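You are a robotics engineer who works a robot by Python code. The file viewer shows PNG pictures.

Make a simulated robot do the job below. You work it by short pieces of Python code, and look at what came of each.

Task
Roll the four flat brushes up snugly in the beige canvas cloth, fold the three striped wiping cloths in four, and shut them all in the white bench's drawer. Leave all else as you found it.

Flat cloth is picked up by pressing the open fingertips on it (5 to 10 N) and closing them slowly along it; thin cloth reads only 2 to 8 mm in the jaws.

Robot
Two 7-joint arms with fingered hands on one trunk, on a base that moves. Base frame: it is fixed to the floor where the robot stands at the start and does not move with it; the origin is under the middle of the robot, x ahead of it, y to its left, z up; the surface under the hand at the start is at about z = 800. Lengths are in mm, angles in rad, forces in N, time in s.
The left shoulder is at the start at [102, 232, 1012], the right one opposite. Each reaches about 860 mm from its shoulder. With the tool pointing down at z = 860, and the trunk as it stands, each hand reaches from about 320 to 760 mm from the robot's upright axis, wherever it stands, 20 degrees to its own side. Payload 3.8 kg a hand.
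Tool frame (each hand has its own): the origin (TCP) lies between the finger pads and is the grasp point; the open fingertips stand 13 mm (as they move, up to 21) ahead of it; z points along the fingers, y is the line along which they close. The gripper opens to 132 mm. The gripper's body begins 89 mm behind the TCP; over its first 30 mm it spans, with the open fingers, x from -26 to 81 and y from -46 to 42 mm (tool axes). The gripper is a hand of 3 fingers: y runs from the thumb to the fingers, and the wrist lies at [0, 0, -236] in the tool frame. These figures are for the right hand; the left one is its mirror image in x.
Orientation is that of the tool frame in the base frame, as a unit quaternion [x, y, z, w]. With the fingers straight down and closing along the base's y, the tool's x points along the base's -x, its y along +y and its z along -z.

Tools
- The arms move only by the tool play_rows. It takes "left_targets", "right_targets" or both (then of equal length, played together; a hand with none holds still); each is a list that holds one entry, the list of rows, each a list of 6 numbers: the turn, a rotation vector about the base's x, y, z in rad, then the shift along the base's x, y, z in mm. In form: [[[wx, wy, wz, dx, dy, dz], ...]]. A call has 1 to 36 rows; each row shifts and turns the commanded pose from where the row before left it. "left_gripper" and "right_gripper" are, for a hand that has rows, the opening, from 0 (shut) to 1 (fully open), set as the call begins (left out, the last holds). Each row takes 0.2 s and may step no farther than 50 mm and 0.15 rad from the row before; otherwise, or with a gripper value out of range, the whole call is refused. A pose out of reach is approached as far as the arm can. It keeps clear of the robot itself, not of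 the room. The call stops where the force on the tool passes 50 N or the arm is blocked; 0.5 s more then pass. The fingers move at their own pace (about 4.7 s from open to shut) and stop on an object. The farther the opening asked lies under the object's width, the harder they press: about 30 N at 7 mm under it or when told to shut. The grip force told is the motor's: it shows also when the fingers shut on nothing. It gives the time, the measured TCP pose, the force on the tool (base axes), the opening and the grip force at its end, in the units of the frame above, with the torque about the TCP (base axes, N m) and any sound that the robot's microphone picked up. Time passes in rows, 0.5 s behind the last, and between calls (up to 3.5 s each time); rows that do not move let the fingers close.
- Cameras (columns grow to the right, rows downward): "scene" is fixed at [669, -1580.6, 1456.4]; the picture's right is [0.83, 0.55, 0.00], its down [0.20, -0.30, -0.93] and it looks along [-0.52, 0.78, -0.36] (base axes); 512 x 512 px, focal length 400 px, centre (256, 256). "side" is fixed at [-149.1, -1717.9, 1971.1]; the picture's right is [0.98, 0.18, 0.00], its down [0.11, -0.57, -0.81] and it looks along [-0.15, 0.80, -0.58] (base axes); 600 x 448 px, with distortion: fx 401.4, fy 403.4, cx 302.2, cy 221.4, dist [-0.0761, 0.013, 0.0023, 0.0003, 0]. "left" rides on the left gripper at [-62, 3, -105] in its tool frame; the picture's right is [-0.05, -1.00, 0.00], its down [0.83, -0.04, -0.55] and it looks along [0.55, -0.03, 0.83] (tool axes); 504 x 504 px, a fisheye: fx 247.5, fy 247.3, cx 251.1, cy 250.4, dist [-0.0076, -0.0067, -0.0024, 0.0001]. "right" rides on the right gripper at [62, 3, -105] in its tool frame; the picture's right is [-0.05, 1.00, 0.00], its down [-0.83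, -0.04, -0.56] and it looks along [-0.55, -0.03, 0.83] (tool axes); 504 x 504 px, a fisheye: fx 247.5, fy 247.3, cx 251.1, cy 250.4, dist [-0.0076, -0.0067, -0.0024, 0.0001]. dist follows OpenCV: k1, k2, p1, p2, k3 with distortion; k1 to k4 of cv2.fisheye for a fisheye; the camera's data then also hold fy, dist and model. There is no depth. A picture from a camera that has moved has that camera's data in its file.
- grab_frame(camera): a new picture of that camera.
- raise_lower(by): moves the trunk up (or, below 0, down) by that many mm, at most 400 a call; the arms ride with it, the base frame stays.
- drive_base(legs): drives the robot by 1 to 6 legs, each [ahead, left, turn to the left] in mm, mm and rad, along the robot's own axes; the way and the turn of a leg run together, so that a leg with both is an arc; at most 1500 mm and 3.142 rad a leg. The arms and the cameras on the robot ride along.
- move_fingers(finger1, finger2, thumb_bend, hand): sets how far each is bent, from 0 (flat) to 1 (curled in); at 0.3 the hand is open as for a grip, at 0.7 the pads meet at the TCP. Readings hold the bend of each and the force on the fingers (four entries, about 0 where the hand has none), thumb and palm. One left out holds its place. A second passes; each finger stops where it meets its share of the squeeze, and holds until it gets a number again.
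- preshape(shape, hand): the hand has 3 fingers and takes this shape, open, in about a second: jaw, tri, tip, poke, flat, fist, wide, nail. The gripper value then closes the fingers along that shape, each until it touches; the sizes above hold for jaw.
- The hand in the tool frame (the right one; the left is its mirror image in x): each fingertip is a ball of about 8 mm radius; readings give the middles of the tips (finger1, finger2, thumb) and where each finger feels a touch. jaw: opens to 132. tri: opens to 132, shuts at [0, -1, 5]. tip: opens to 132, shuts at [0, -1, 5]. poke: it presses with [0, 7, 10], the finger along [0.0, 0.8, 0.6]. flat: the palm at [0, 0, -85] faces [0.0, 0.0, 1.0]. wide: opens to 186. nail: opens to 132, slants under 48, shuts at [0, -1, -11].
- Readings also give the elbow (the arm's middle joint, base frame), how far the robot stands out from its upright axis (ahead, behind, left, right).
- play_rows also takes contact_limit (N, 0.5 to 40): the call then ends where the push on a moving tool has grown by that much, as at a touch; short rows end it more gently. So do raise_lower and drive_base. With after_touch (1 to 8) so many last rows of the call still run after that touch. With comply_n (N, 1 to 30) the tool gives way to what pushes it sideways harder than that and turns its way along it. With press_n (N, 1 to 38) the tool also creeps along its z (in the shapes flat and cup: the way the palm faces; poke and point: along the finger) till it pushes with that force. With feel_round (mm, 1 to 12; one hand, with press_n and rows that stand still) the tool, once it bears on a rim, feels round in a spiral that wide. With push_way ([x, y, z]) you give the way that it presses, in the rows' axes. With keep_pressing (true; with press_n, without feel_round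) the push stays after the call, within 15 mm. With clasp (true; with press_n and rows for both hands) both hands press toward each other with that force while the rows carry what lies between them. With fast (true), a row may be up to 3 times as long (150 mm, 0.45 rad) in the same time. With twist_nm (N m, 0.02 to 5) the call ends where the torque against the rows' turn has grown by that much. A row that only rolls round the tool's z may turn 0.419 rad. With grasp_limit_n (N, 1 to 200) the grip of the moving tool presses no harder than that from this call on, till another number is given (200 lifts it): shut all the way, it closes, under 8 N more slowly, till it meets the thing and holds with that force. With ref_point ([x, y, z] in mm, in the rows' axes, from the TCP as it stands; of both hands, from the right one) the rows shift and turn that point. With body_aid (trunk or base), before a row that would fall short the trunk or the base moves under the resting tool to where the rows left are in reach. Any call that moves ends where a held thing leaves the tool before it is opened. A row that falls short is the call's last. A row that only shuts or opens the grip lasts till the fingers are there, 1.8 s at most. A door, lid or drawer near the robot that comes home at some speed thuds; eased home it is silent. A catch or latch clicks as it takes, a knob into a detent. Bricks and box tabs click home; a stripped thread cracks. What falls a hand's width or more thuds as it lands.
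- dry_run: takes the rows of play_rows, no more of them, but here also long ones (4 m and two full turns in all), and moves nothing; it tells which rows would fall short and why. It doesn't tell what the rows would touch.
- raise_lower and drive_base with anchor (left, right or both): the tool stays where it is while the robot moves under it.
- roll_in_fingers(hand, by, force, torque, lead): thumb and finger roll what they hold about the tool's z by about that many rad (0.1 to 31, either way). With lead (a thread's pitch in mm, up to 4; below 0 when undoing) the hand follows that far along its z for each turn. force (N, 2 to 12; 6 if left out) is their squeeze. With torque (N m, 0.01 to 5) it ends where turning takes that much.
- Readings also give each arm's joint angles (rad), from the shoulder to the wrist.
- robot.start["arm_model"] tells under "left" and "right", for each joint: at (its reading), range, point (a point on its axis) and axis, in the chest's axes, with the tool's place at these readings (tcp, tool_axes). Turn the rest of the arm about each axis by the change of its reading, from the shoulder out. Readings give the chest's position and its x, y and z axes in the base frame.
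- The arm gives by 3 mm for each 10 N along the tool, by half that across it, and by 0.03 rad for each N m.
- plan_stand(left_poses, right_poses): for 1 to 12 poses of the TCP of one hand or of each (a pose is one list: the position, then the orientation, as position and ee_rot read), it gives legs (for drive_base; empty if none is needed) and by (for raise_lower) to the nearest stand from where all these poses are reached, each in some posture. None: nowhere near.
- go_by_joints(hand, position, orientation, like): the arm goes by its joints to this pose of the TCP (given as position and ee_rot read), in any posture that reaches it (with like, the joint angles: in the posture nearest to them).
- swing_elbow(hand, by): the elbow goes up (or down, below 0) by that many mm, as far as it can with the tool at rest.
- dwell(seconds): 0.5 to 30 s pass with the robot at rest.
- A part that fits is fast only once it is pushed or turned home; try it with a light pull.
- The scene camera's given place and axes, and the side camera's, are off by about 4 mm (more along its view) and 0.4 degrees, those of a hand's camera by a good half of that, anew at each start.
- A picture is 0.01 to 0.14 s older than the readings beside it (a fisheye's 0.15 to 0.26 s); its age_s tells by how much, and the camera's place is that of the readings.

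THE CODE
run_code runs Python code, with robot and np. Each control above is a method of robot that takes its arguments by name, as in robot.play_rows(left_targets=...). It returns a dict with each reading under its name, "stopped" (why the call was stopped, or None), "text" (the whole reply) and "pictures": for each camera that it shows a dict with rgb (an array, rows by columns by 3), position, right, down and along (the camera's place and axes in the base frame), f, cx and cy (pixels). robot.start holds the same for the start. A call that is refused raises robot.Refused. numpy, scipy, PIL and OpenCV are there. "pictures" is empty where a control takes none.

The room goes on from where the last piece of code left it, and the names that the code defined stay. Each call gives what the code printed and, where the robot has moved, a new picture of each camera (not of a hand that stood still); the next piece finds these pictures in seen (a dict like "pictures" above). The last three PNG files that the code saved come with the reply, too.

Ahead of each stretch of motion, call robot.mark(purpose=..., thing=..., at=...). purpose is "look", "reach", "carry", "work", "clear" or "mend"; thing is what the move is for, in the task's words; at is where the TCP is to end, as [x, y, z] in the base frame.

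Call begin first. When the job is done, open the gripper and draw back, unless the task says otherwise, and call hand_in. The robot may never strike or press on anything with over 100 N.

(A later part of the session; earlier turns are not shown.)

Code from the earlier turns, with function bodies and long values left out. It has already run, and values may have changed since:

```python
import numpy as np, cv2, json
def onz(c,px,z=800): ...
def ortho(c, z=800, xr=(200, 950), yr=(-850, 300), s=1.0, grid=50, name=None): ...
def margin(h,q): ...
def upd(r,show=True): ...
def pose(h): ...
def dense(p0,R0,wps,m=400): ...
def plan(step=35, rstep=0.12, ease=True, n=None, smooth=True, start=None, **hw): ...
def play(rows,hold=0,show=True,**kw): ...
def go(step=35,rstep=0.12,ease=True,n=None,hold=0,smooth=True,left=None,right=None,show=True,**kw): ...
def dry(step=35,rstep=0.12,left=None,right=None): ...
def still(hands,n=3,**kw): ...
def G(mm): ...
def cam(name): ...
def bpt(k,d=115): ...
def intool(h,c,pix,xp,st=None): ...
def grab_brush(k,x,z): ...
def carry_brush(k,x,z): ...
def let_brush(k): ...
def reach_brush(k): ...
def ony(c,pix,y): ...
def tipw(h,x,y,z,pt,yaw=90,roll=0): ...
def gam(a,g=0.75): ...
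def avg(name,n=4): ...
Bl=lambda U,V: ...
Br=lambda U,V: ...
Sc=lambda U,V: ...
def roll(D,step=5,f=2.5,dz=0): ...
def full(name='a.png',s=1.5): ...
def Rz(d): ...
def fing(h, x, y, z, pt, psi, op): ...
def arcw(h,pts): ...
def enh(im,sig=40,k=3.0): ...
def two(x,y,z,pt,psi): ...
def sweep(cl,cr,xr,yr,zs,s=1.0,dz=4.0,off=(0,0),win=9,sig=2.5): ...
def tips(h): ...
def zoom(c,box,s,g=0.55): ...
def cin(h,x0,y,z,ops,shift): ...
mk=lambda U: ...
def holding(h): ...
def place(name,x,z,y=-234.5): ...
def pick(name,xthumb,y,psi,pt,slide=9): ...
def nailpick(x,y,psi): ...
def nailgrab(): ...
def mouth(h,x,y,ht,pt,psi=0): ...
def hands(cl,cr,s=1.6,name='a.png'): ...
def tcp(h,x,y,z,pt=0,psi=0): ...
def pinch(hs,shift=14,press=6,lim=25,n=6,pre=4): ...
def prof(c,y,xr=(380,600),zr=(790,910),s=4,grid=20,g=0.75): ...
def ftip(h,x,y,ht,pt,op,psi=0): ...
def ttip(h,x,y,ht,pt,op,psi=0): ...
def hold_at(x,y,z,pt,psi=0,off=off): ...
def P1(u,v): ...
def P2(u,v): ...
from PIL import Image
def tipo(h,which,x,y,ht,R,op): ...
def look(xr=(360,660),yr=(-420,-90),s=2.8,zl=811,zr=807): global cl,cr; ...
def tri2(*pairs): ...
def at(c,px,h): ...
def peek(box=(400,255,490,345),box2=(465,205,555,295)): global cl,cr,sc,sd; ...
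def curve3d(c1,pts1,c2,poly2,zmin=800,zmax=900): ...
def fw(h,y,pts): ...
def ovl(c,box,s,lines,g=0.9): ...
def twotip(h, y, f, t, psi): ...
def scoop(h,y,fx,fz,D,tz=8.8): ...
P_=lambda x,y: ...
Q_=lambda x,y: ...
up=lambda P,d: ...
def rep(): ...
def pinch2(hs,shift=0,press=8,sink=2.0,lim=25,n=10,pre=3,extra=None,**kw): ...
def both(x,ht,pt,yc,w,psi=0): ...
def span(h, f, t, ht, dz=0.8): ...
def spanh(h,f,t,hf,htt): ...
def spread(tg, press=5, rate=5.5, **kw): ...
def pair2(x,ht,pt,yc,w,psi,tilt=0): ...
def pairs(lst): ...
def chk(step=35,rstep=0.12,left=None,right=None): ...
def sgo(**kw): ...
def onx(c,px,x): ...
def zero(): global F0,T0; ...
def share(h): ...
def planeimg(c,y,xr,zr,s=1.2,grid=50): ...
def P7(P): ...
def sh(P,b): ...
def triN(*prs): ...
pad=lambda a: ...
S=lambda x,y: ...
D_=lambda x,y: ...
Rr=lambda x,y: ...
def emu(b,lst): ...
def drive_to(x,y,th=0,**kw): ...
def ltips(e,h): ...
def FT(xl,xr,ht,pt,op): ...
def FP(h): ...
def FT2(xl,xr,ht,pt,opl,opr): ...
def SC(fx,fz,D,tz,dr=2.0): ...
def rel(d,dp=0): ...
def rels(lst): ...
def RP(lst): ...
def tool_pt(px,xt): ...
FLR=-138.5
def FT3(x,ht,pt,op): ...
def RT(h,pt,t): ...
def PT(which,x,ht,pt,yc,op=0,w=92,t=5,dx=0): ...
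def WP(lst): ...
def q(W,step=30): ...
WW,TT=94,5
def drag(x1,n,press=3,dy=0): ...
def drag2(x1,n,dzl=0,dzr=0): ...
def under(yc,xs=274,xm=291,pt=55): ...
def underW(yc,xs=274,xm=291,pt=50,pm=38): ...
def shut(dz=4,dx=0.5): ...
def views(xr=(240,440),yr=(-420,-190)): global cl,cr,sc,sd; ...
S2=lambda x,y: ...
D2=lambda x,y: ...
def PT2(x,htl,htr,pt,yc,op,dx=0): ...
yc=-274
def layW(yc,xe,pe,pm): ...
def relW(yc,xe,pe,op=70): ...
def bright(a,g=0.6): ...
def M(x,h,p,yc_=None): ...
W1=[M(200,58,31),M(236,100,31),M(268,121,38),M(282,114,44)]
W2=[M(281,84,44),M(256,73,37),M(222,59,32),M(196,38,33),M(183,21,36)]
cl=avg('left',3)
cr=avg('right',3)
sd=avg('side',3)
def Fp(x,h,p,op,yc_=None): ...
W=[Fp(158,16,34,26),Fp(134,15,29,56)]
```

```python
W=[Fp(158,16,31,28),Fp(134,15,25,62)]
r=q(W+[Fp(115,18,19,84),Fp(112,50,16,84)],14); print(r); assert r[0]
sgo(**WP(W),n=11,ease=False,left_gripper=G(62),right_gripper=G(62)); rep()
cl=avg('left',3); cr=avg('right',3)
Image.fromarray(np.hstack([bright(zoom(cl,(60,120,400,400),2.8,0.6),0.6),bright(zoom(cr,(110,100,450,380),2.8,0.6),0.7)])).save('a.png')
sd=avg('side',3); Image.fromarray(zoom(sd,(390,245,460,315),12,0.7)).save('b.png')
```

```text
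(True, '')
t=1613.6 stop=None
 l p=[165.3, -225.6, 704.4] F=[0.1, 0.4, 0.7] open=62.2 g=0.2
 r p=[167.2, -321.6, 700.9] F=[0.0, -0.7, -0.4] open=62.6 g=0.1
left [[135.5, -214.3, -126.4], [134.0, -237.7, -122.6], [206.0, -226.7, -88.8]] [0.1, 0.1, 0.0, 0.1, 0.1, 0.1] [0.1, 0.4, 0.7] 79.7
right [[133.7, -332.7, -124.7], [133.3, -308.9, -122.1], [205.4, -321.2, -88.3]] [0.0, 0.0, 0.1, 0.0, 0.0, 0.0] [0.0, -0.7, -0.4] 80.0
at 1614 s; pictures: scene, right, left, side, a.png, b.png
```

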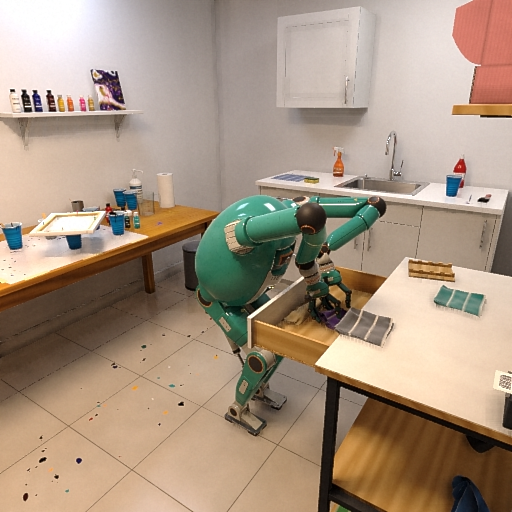

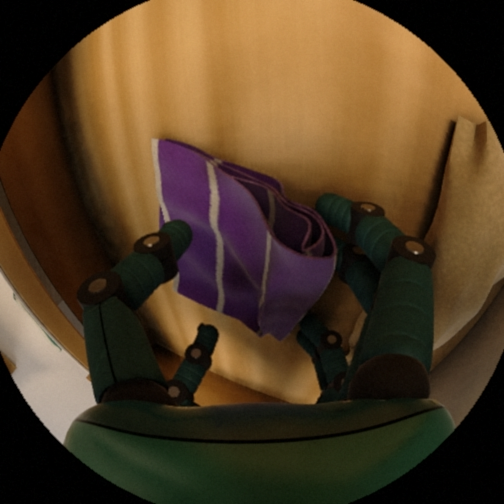

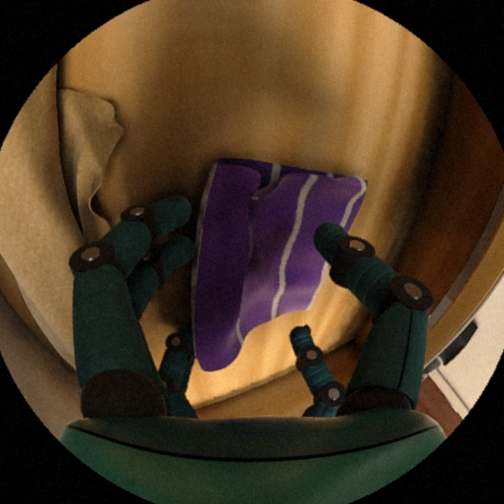

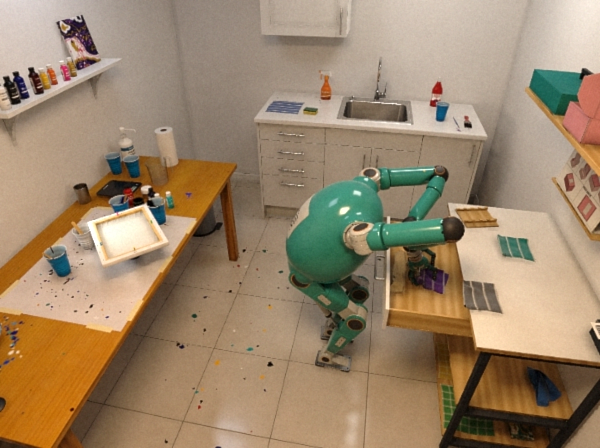

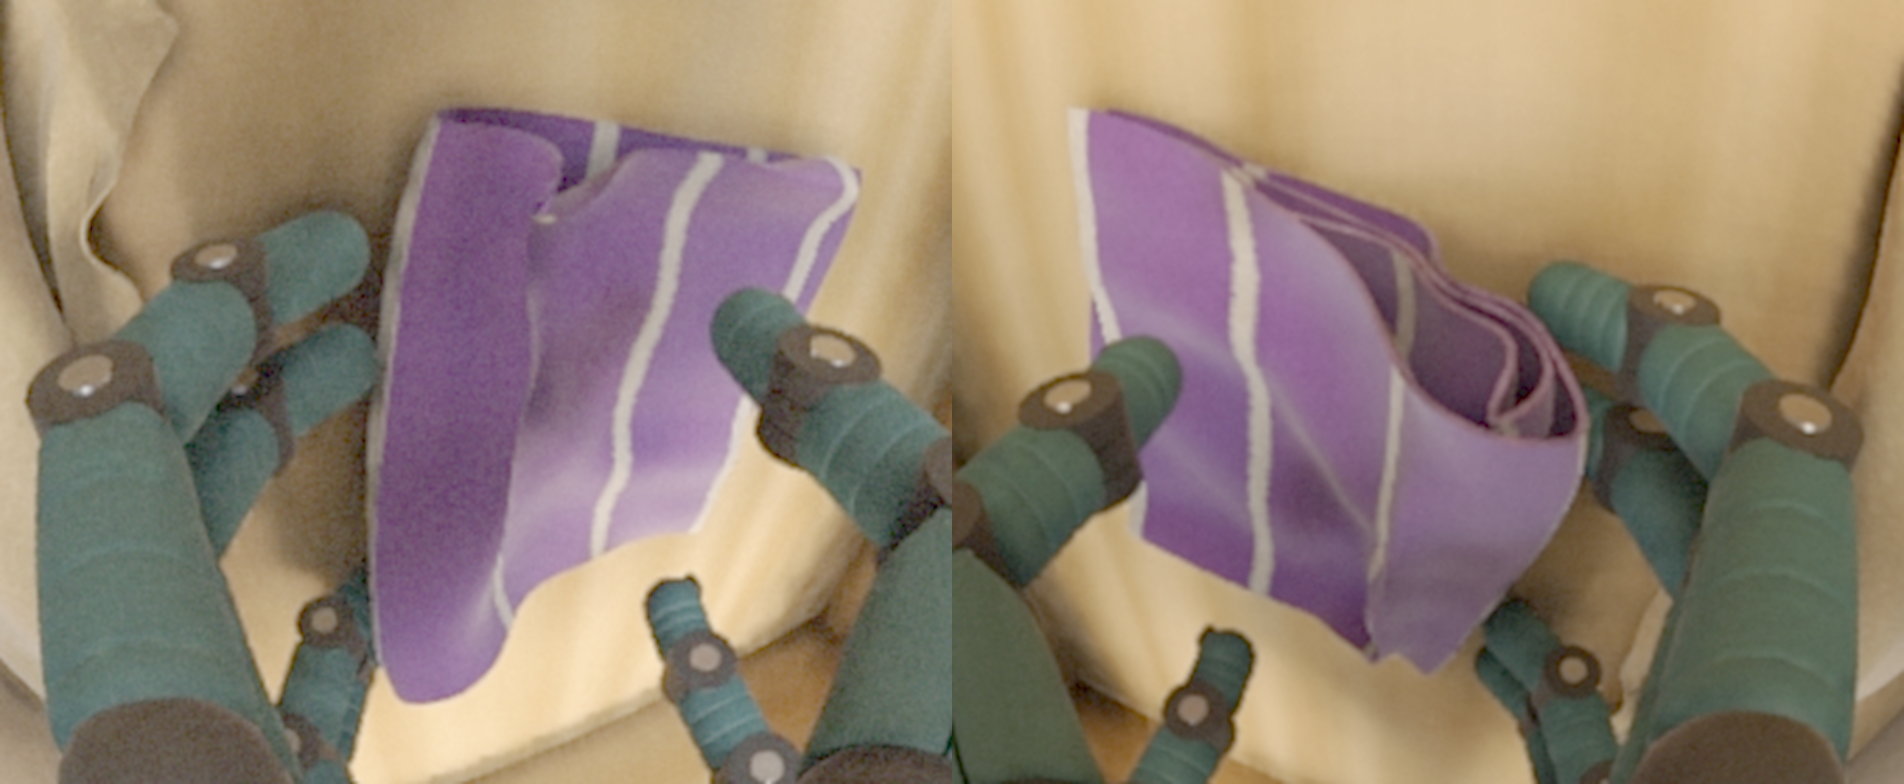

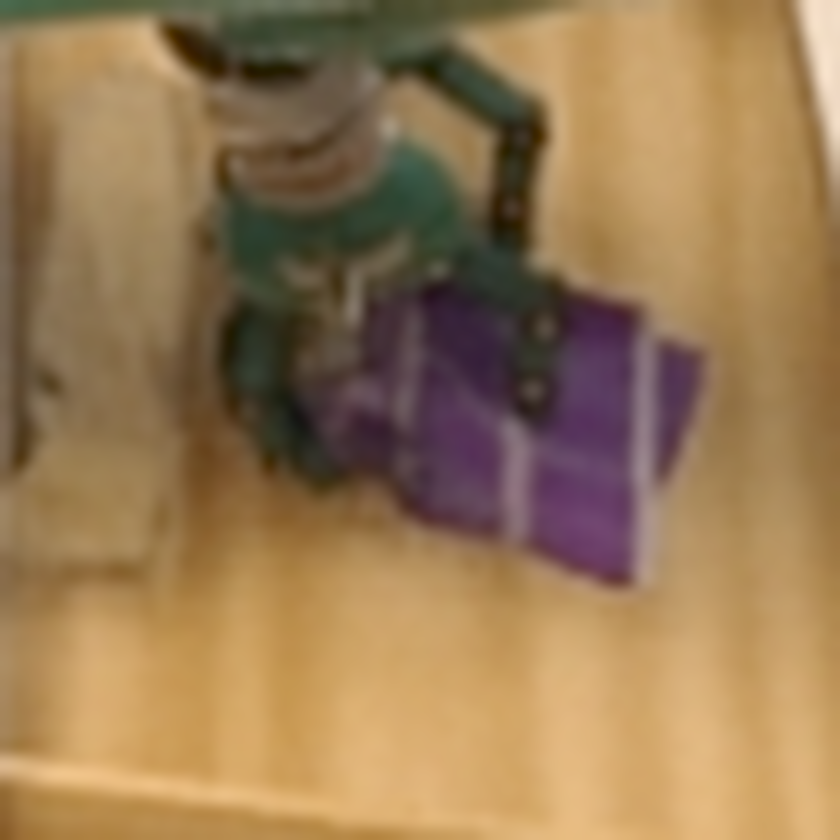

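```python
W=[Fp(121,15,21,76),Fp(111,20,17,84),Fp(109,46,15,84),Fp(116,80,15,84)]
for w,(x,h,p) in zip(W,((129,20,22),(124,34,19),(122,56,17),(124,82,16))): w['left']=Fp(x,h,p,62)['left']
r=q(W,10); print(r); assert r[0]
sgo(**WP(W),step=10,right_gripper=G(84)); rep()
cl=avg('left',3); cr=avg('right',3)
Image.fromarray(np.hstack([bright(zoom(cl,(60,120,400,400),2.8,0.6),0.6),bright(zoom(cr,(110,100,450,380),2.8,0.6),0.7)])).save('a.png')
sd=avg('side',3); Image.fromarray(zoom(sd,(390,245,460,315),12,0.7)).save('b.png')
Image.fromarray(bright(np.hstack([ortho(cl,676,(60,320),(-400,-160),s=3.5,grid=20),ortho(cr,672,(60,320),(-400,-160),s=3.5,grid=20)]),0.8)).save('c.png')
```

```text
(True, '')
t=1616.1 stop=None
 l p=[156.5, -226.8, 765.9] F=[-0.5, -0.1, 0.7] open=62.2 g=0.2
 r p=[163.5, -321.7, 762.4] F=[-0.1, -0.7, -0.3] open=83.0 g=0.0
left [[123.2, -215.4, -59.4], [122.4, -238.9, -55.4], [198.8, -228.0, -33.4]] [0.0, 0.0, 0.0, 0.1, 0.0, 0.0] [-0.5, -0.1, 0.7] 79.7
right [[116.7, -333.1, -59.7], [116.9, -309.8, -57.5], [213.3, -321.4, -30.5]] [0.1, 0.0, 0.1, 0.0, 0.0, 0.0] [-0.1, -0.7, -0.3] 100.5
at 1616 s; pictures: scene, right, left, side, a.png, b.png, c.png
```

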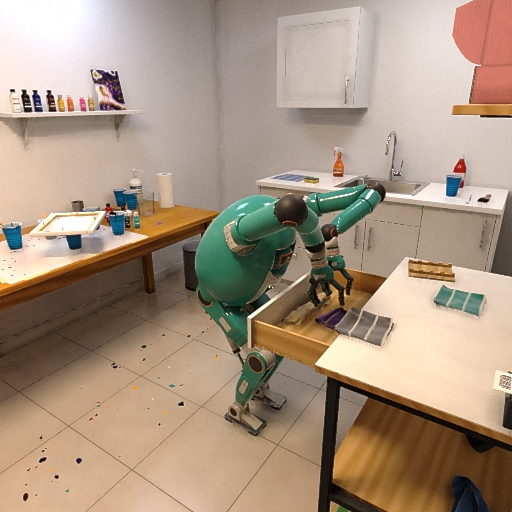

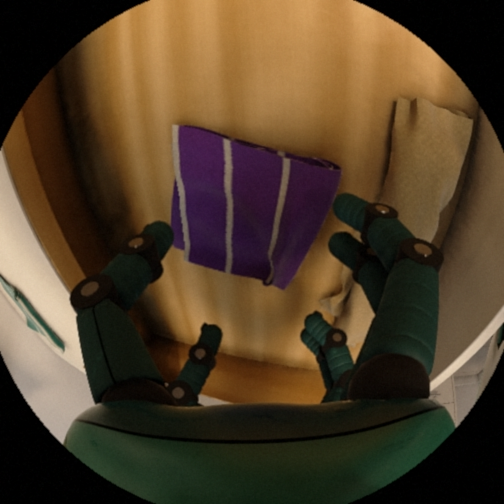

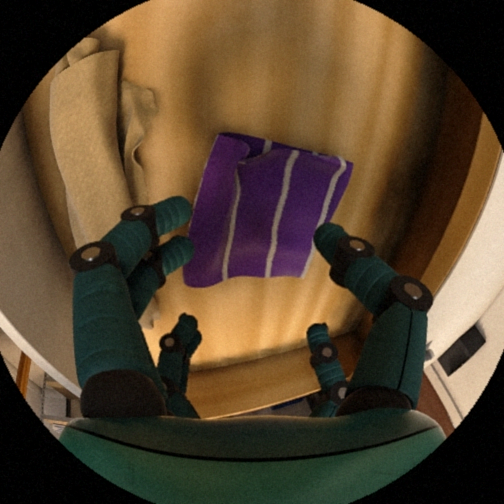

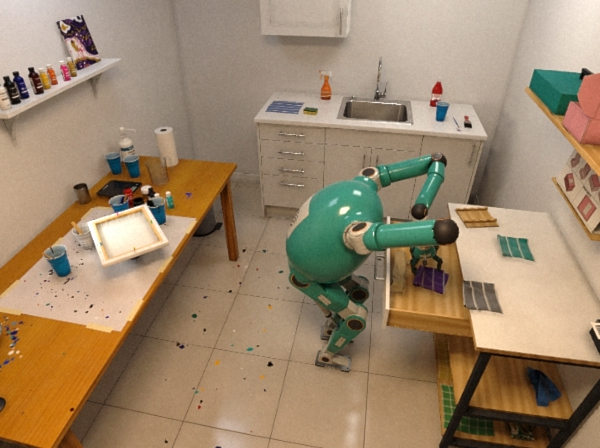

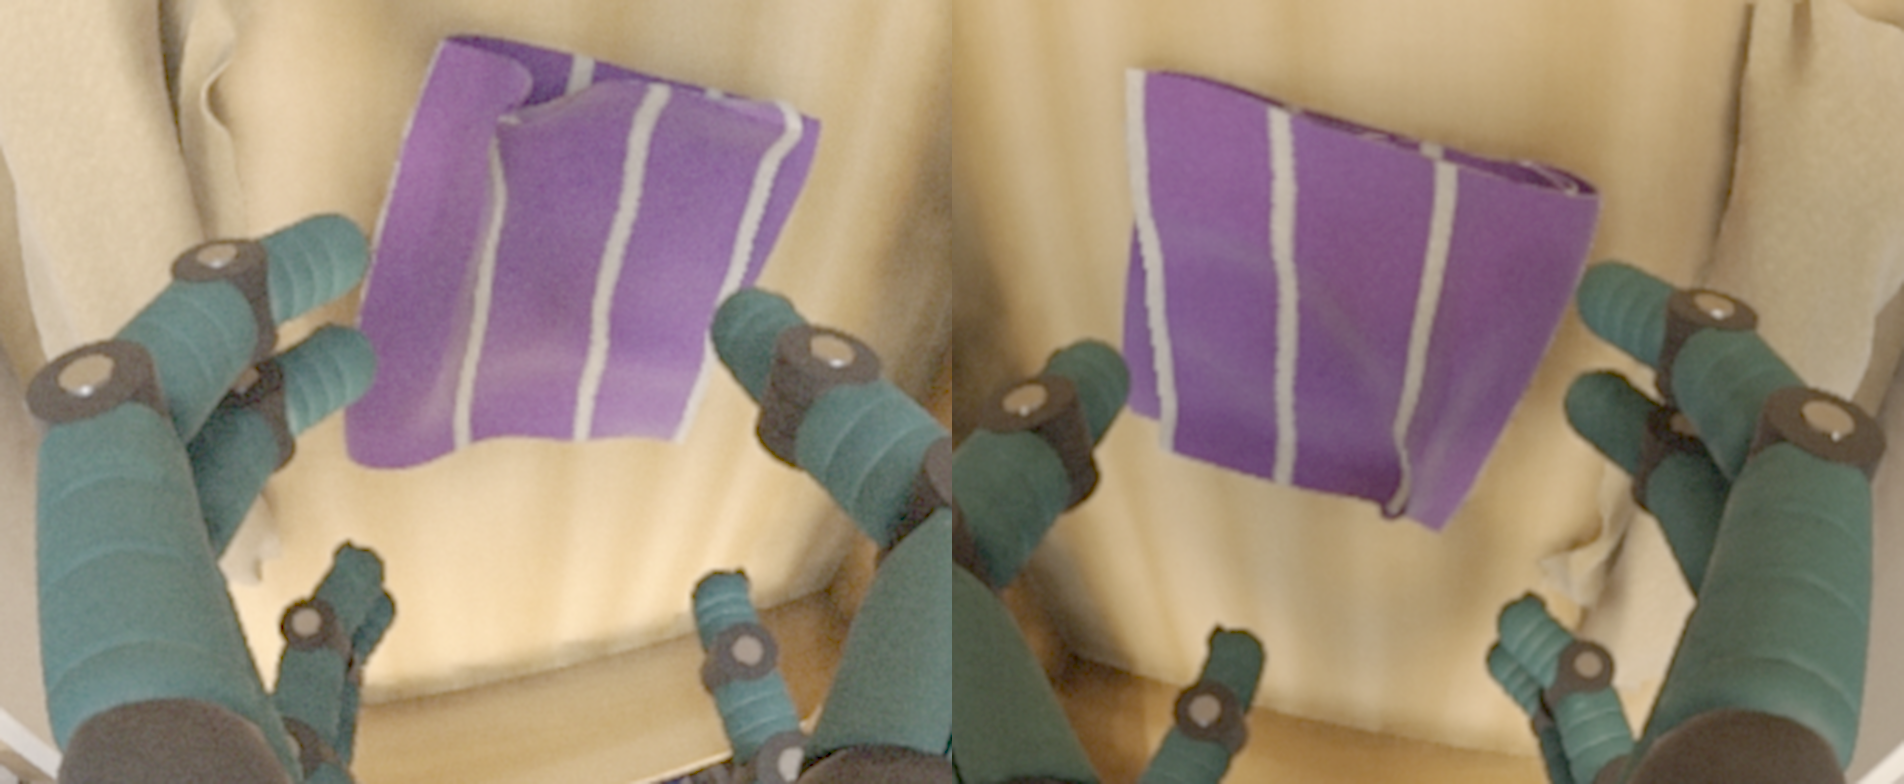

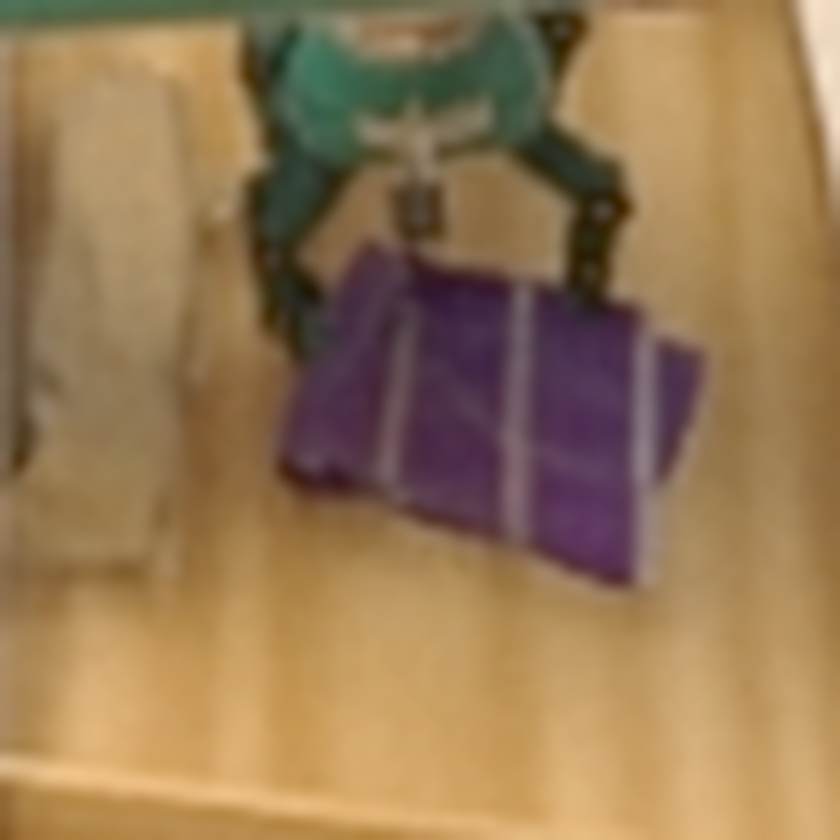

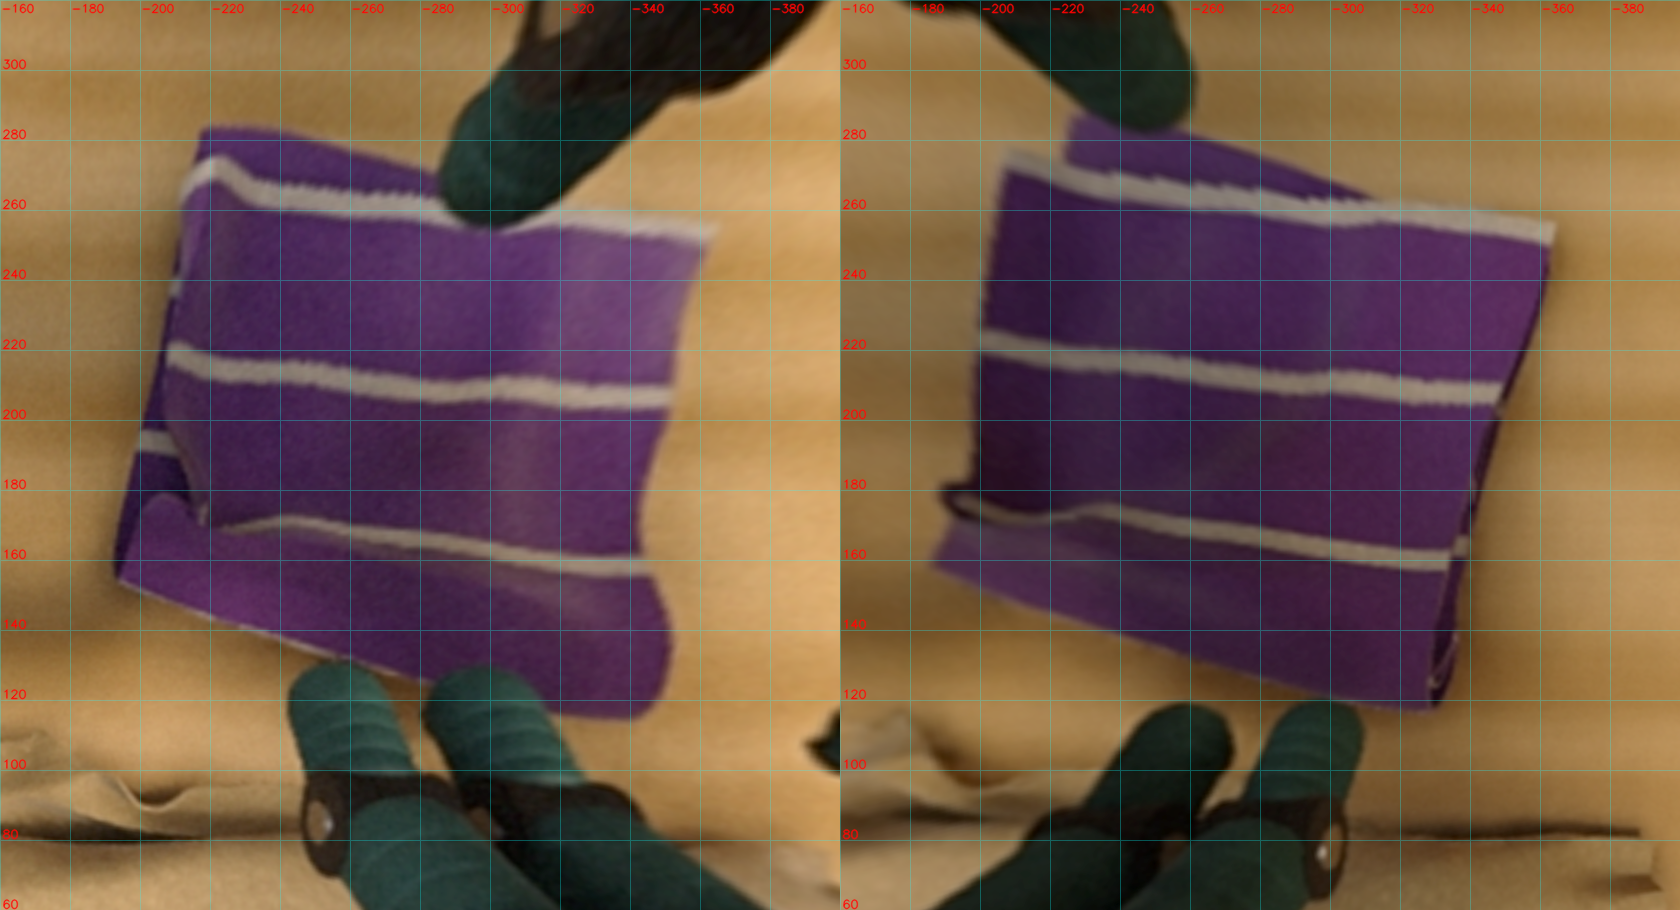

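```python
sc=avg('scene',6); sd=avg('side',6)
Image.fromarray(np.hstack([ortho(sc,810,(460,680),(-260,-20),s=3.8,grid=20),ortho(sd,810,(460,680),(-260,-20),s=3.8,grid=20)])).save('b.png')
yg=-149
for xp,pt in ((535,31),(543,33),(543,37),(548,40)):
    W=[PT('f',135,-10,16,-268,62,WW,TT),PT('f',215,52,20,-240,56,WW,TT),PT('f',380,66,pt-4,-180,44,WW,TT),PT('f',xp-25,48,pt,yg-2,44,WW,TT),PT('f',xp,30,pt,yg,44,WW,TT),PT('f',xp,8,pt,yg,44,WW,TT),PT('f',312,8,pt,yg,44,WW,TT)]
    print(xp,pt,q(W,40))
```

```text
535 31 (True, '')
543 33 (True, '')
543 37 (True, '')
548 40 (True, '')
at 1616 s; pictures: scene, side, b.png
```

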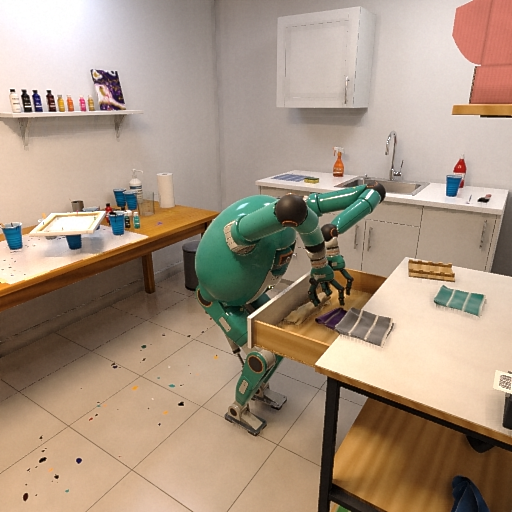

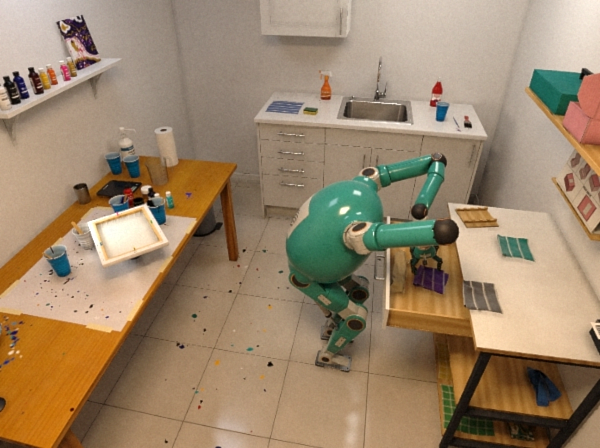

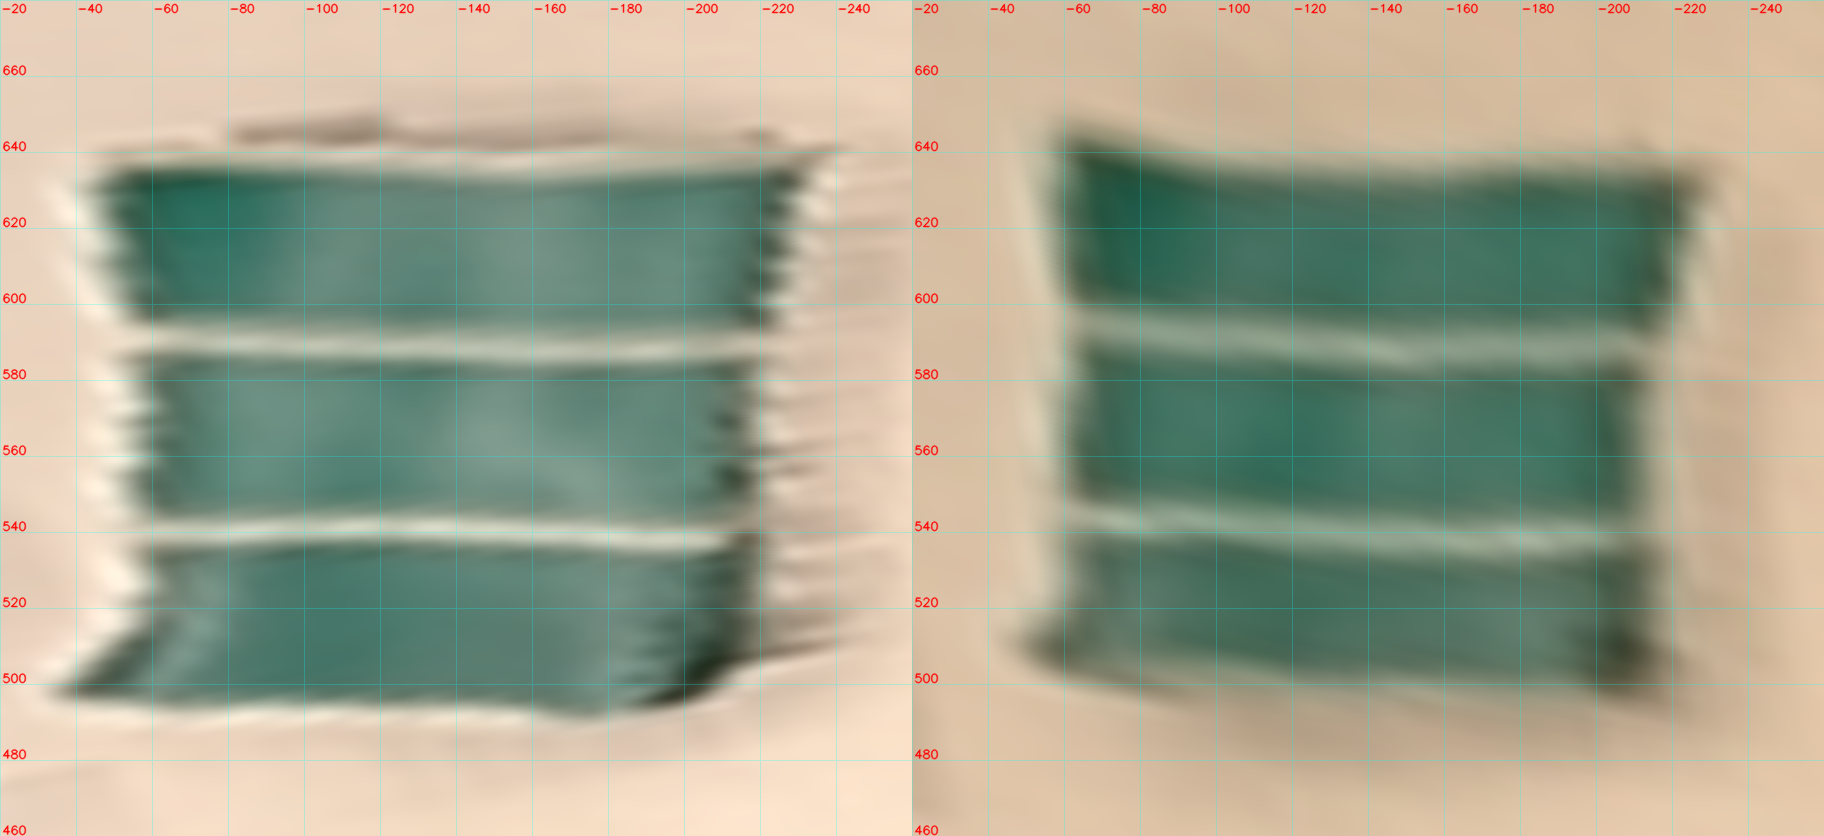

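```python
yg=-144; xp=544; pt=33
W=[PT('f',140,-8,17,-266,62,WW,TT),PT('f',220,52,21,-238,52,WW,TT),PT('f',380,68,pt-4,-178,44,WW,TT),PT('f',xp-28,52,pt,yg-3,44,WW,TT),PT('f',xp,30,pt,yg,44,WW,TT)]
robot.mark(purpose='reach',thing='green striped wiping cloth',at=PT('f',xp,10,pt,yg,44,WW,TT)['right'][0].round().tolist())
sgo(**WP(W),step=38,left_gripper=G(44),right_gripper=G(44)); rep()
look((470,670),(-250,-30),s=4,zl=814,zr=810)
```

```text
DRY: right hand would fall short: row 16 (row 16: the arm is stretched; short by 4.0 mm and 0.0 rad; the last pose is in reach with the trunk moved by -50.0 mm; with body_aid the robot looks for a place from which the rows are in reach)
left fingertips at the last pose, as now bent (base frame): [[535.0, -85.0, 829.0], [534.0, -109.0, 832.0], [600.0, -97.0, 875.0]]
right fingertips at the last pose, as
Traceback (most recent call last):
  File "code499", line 4, in <module>
    sgo(**WP(W),step=38,left_gripper=G(44),right_gripper=G(44)); rep()
    ~~~^^^^^^^^^^^^^^^^^^^^^^^^^^^^^^^^^^^^^^^^^^^^^^^^^^^^^^^^
  File "code388", line 9, in sgo
    if not chk(left=kw.get('left'),right=kw.get('right')): raise RuntimeError('out of reach')
                                                           ^^^^^^^^^^^^^^^^^^^^^^^^^^^^^^^^^^
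RuntimeError: out of reach
at 1616 s; pictures: scene, side
```

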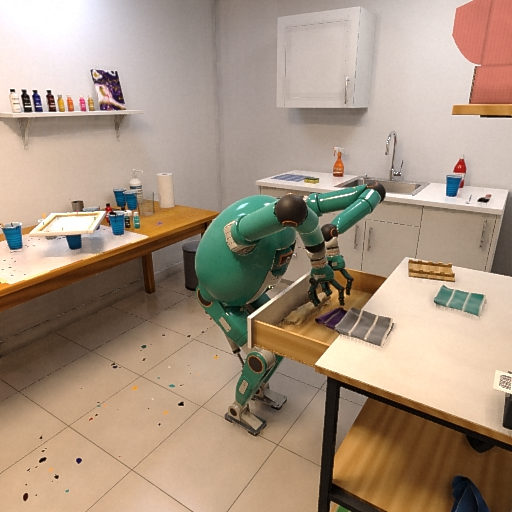

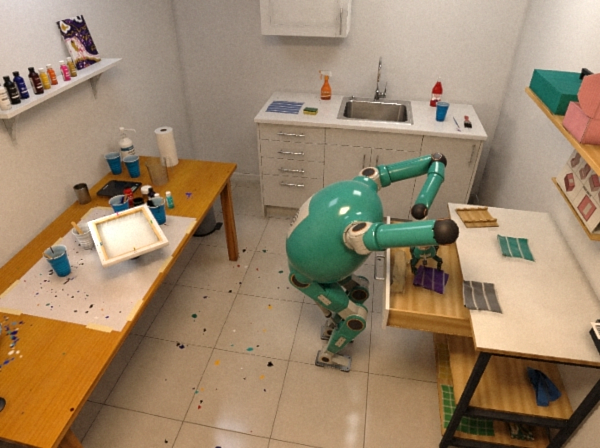

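```python
yg=-144; xp=543; pt=39
W=[PT('f',140,-8,17,-266,62,WW,TT),PT('f',220,52,22,-238,52,WW,TT),PT('f',380,68,pt-6,-178,44,WW,TT),PT('f',xp-28,54,pt,yg-3,44,WW,TT),PT('f',xp,32,pt,yg,44,WW,TT)]
r=q(W+[PT('f',xp,8,pt,yg,44,WW,TT)],38); print(r); assert r[0]
sgo(**WP(W),step=38,left_gripper=G(44),right_gripper=G(44)); rep()
look((470,670),(-250,-30),s=4,zl=814,zr=810)
```

```text
(True, '')
t=1619.8 stop=None
 l p=[561.0, -97.1, 860.5] F=[-0.1, -0.1, 1.0] open=43.9 g=0.0
 r p=[562.9, -192.2, 857.9] F=[0.0, -0.7, -0.3] open=44.4 g=0.1
left [[544.6, -84.8, 29.9], [544.3, -108.5, 31.9], [590.4, -97.3, 70.5]] [0.1, 0.0, 0.0, 0.0, 0.0, 0.0] [-0.1, -0.1, 1.0] 60.6
right [[544.1, -204.2, 31.3], [543.8, -179.4, 33.8], [589.3, -191.5, 72.2]] [0.1, 0.0, 0.0, 0.0, 0.1, 0.1] [0.0, -0.7, -0.3] 60.2
at 1620 s; pictures: scene, right, left, side, a.png, c.png
```

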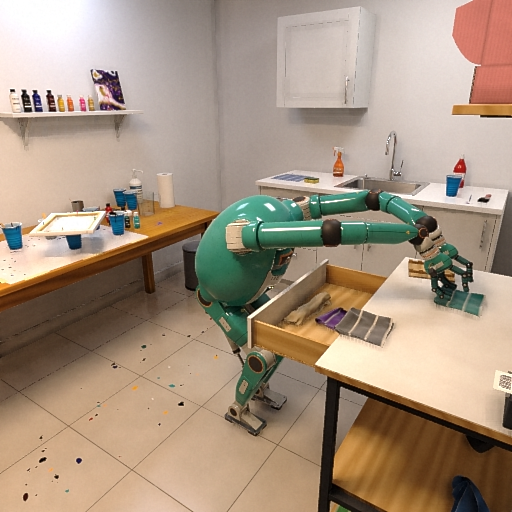

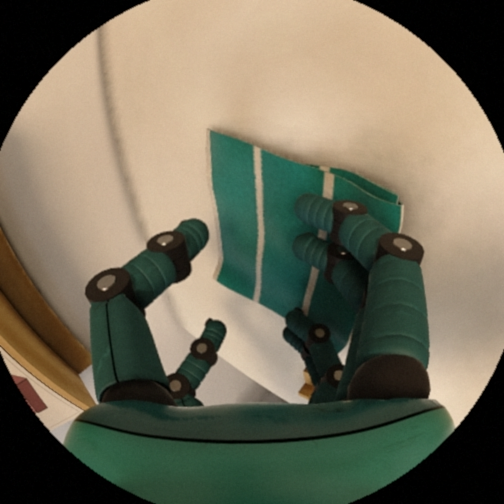

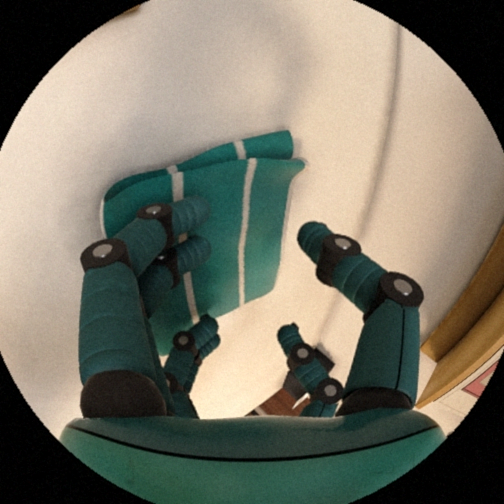

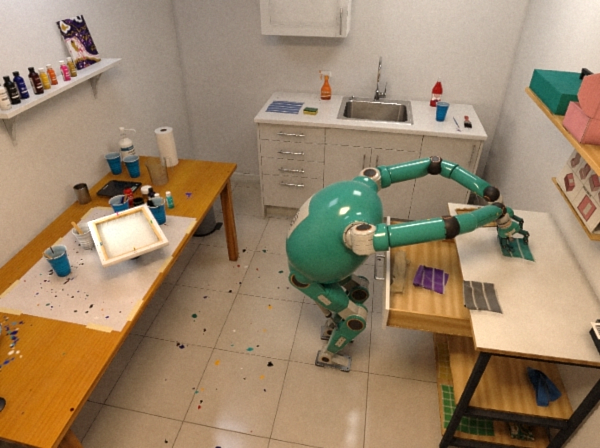

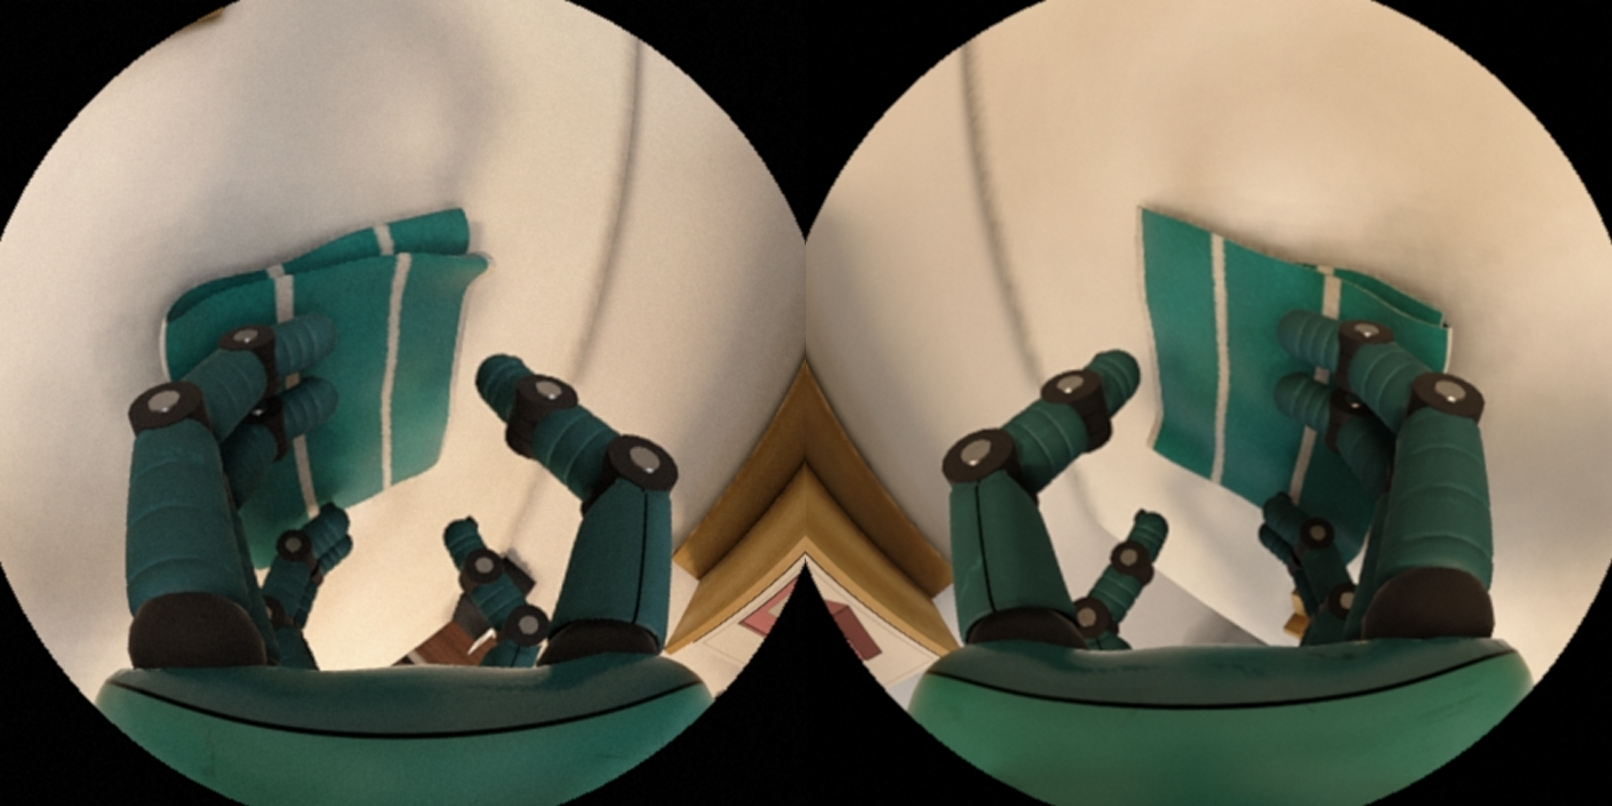

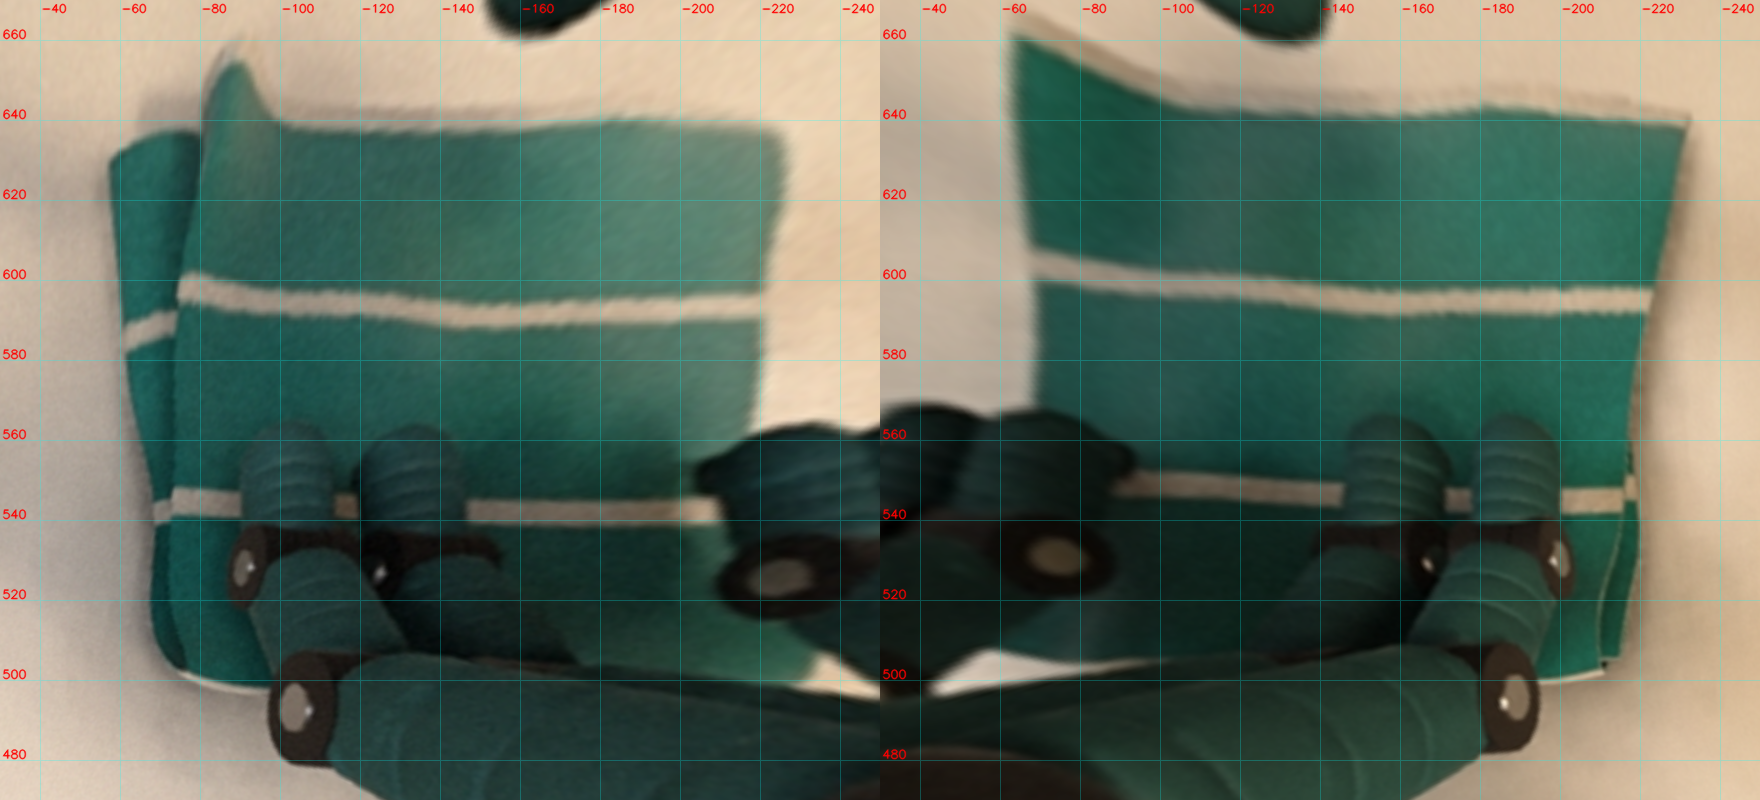

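```python
def downrows(h,target=6,first=(5,5,4,3)):
    z0=FP(h)[0][1+1]; n=8; r=np.zeros((len(first)+n,6)); f=np.array(first,float); f*= (z0-15.5)/f.sum()
    r[:len(first),5]=-f; r[len(first):,5]=-(15.5-target)/n; return r
play({h:downrows(h) for h in('left','right')},contact_limit=2.5); rep()
```

```text
t=1622.1 stop=stopped in row 9 (right hand): the force on the tool changed by as much as was asked; the commanded pose now lies on the row's line, as far along as the tool got
 l p=[560.6, -96.5, 841.7] F=[-0.1, 0.2, 0.7] open=43.9 g=0.1
 r p=[562.6, -191.8, 839.0] F=[-0.4, -0.8, 1.9] open=44.0 g=0.1
left [[544.2, -84.2, 11.1], [543.9, -108.0, 13.1], [590.0, -96.6, 51.8]] [0.0, 0.0, 0.1, 0.0, 0.1, 0.1] [-0.1, 0.2, 0.7] 60.6
right [[544.3, -203.0, 13.8], [543.5, -179.1, 14.9], [589.0, -191.0, 53.3]] [0.0, 0.1, 0.1, 0.1, 0.0, 0.0] [-0.4, -0.8, 1.9] 59.5
at 1622 s; pictures: scene, right, left, side
```

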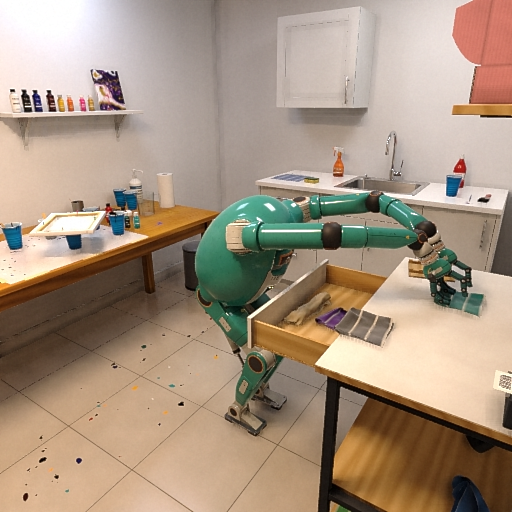

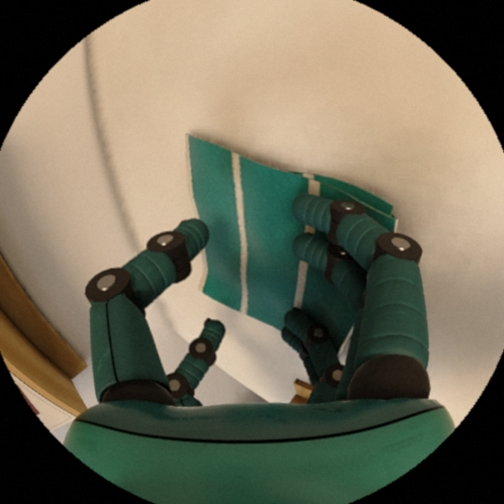

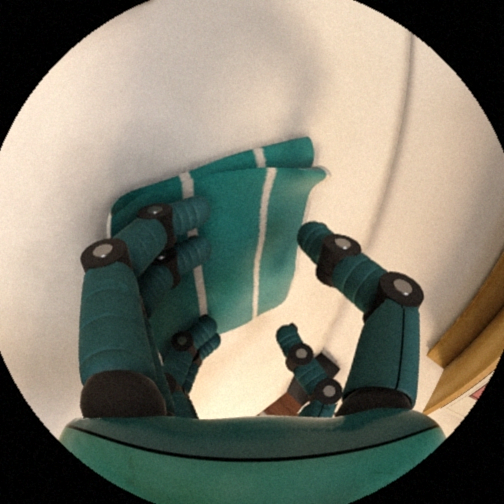

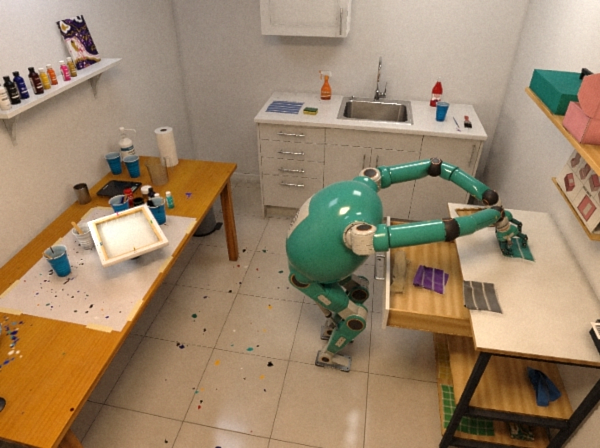

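```python
r=np.zeros((7,6)); r[:,5]=-1.0
play({'left':r},contact_limit=2.5); rep()
```

```text
t=1623.8 stop=stopped in row 6 (left hand): the force on the tool changed by as much as was asked; the commanded pose now lies on the row's line, as far along as the tool got
 l p=[560.3, -96.6, 839.6] F=[0.3, 0.0, 1.6] open=43.9 g=0.0
 r p=[562.5, -192.0, 839.6] F=[0.6, -0.7, 1.7] open=44.2 g=0.0
left [[544.8, -84.7, 10.0], [543.1, -108.4, 11.5], [589.7, -96.7, 49.7]] [0.1, 0.0, 0.0, 0.0, 0.1, 0.2] [0.3, 0.0, 1.6] 60.0
right [[542.7, -204.1, 13.8], [543.4, -179.3, 15.5], [588.9, -191.2, 53.9]] [0.1, 0.0, 0.0, 0.0, 0.0, 0.1] [0.6, -0.7, 1.7] 60.3
at 1624 s; pictures: scene, side
```

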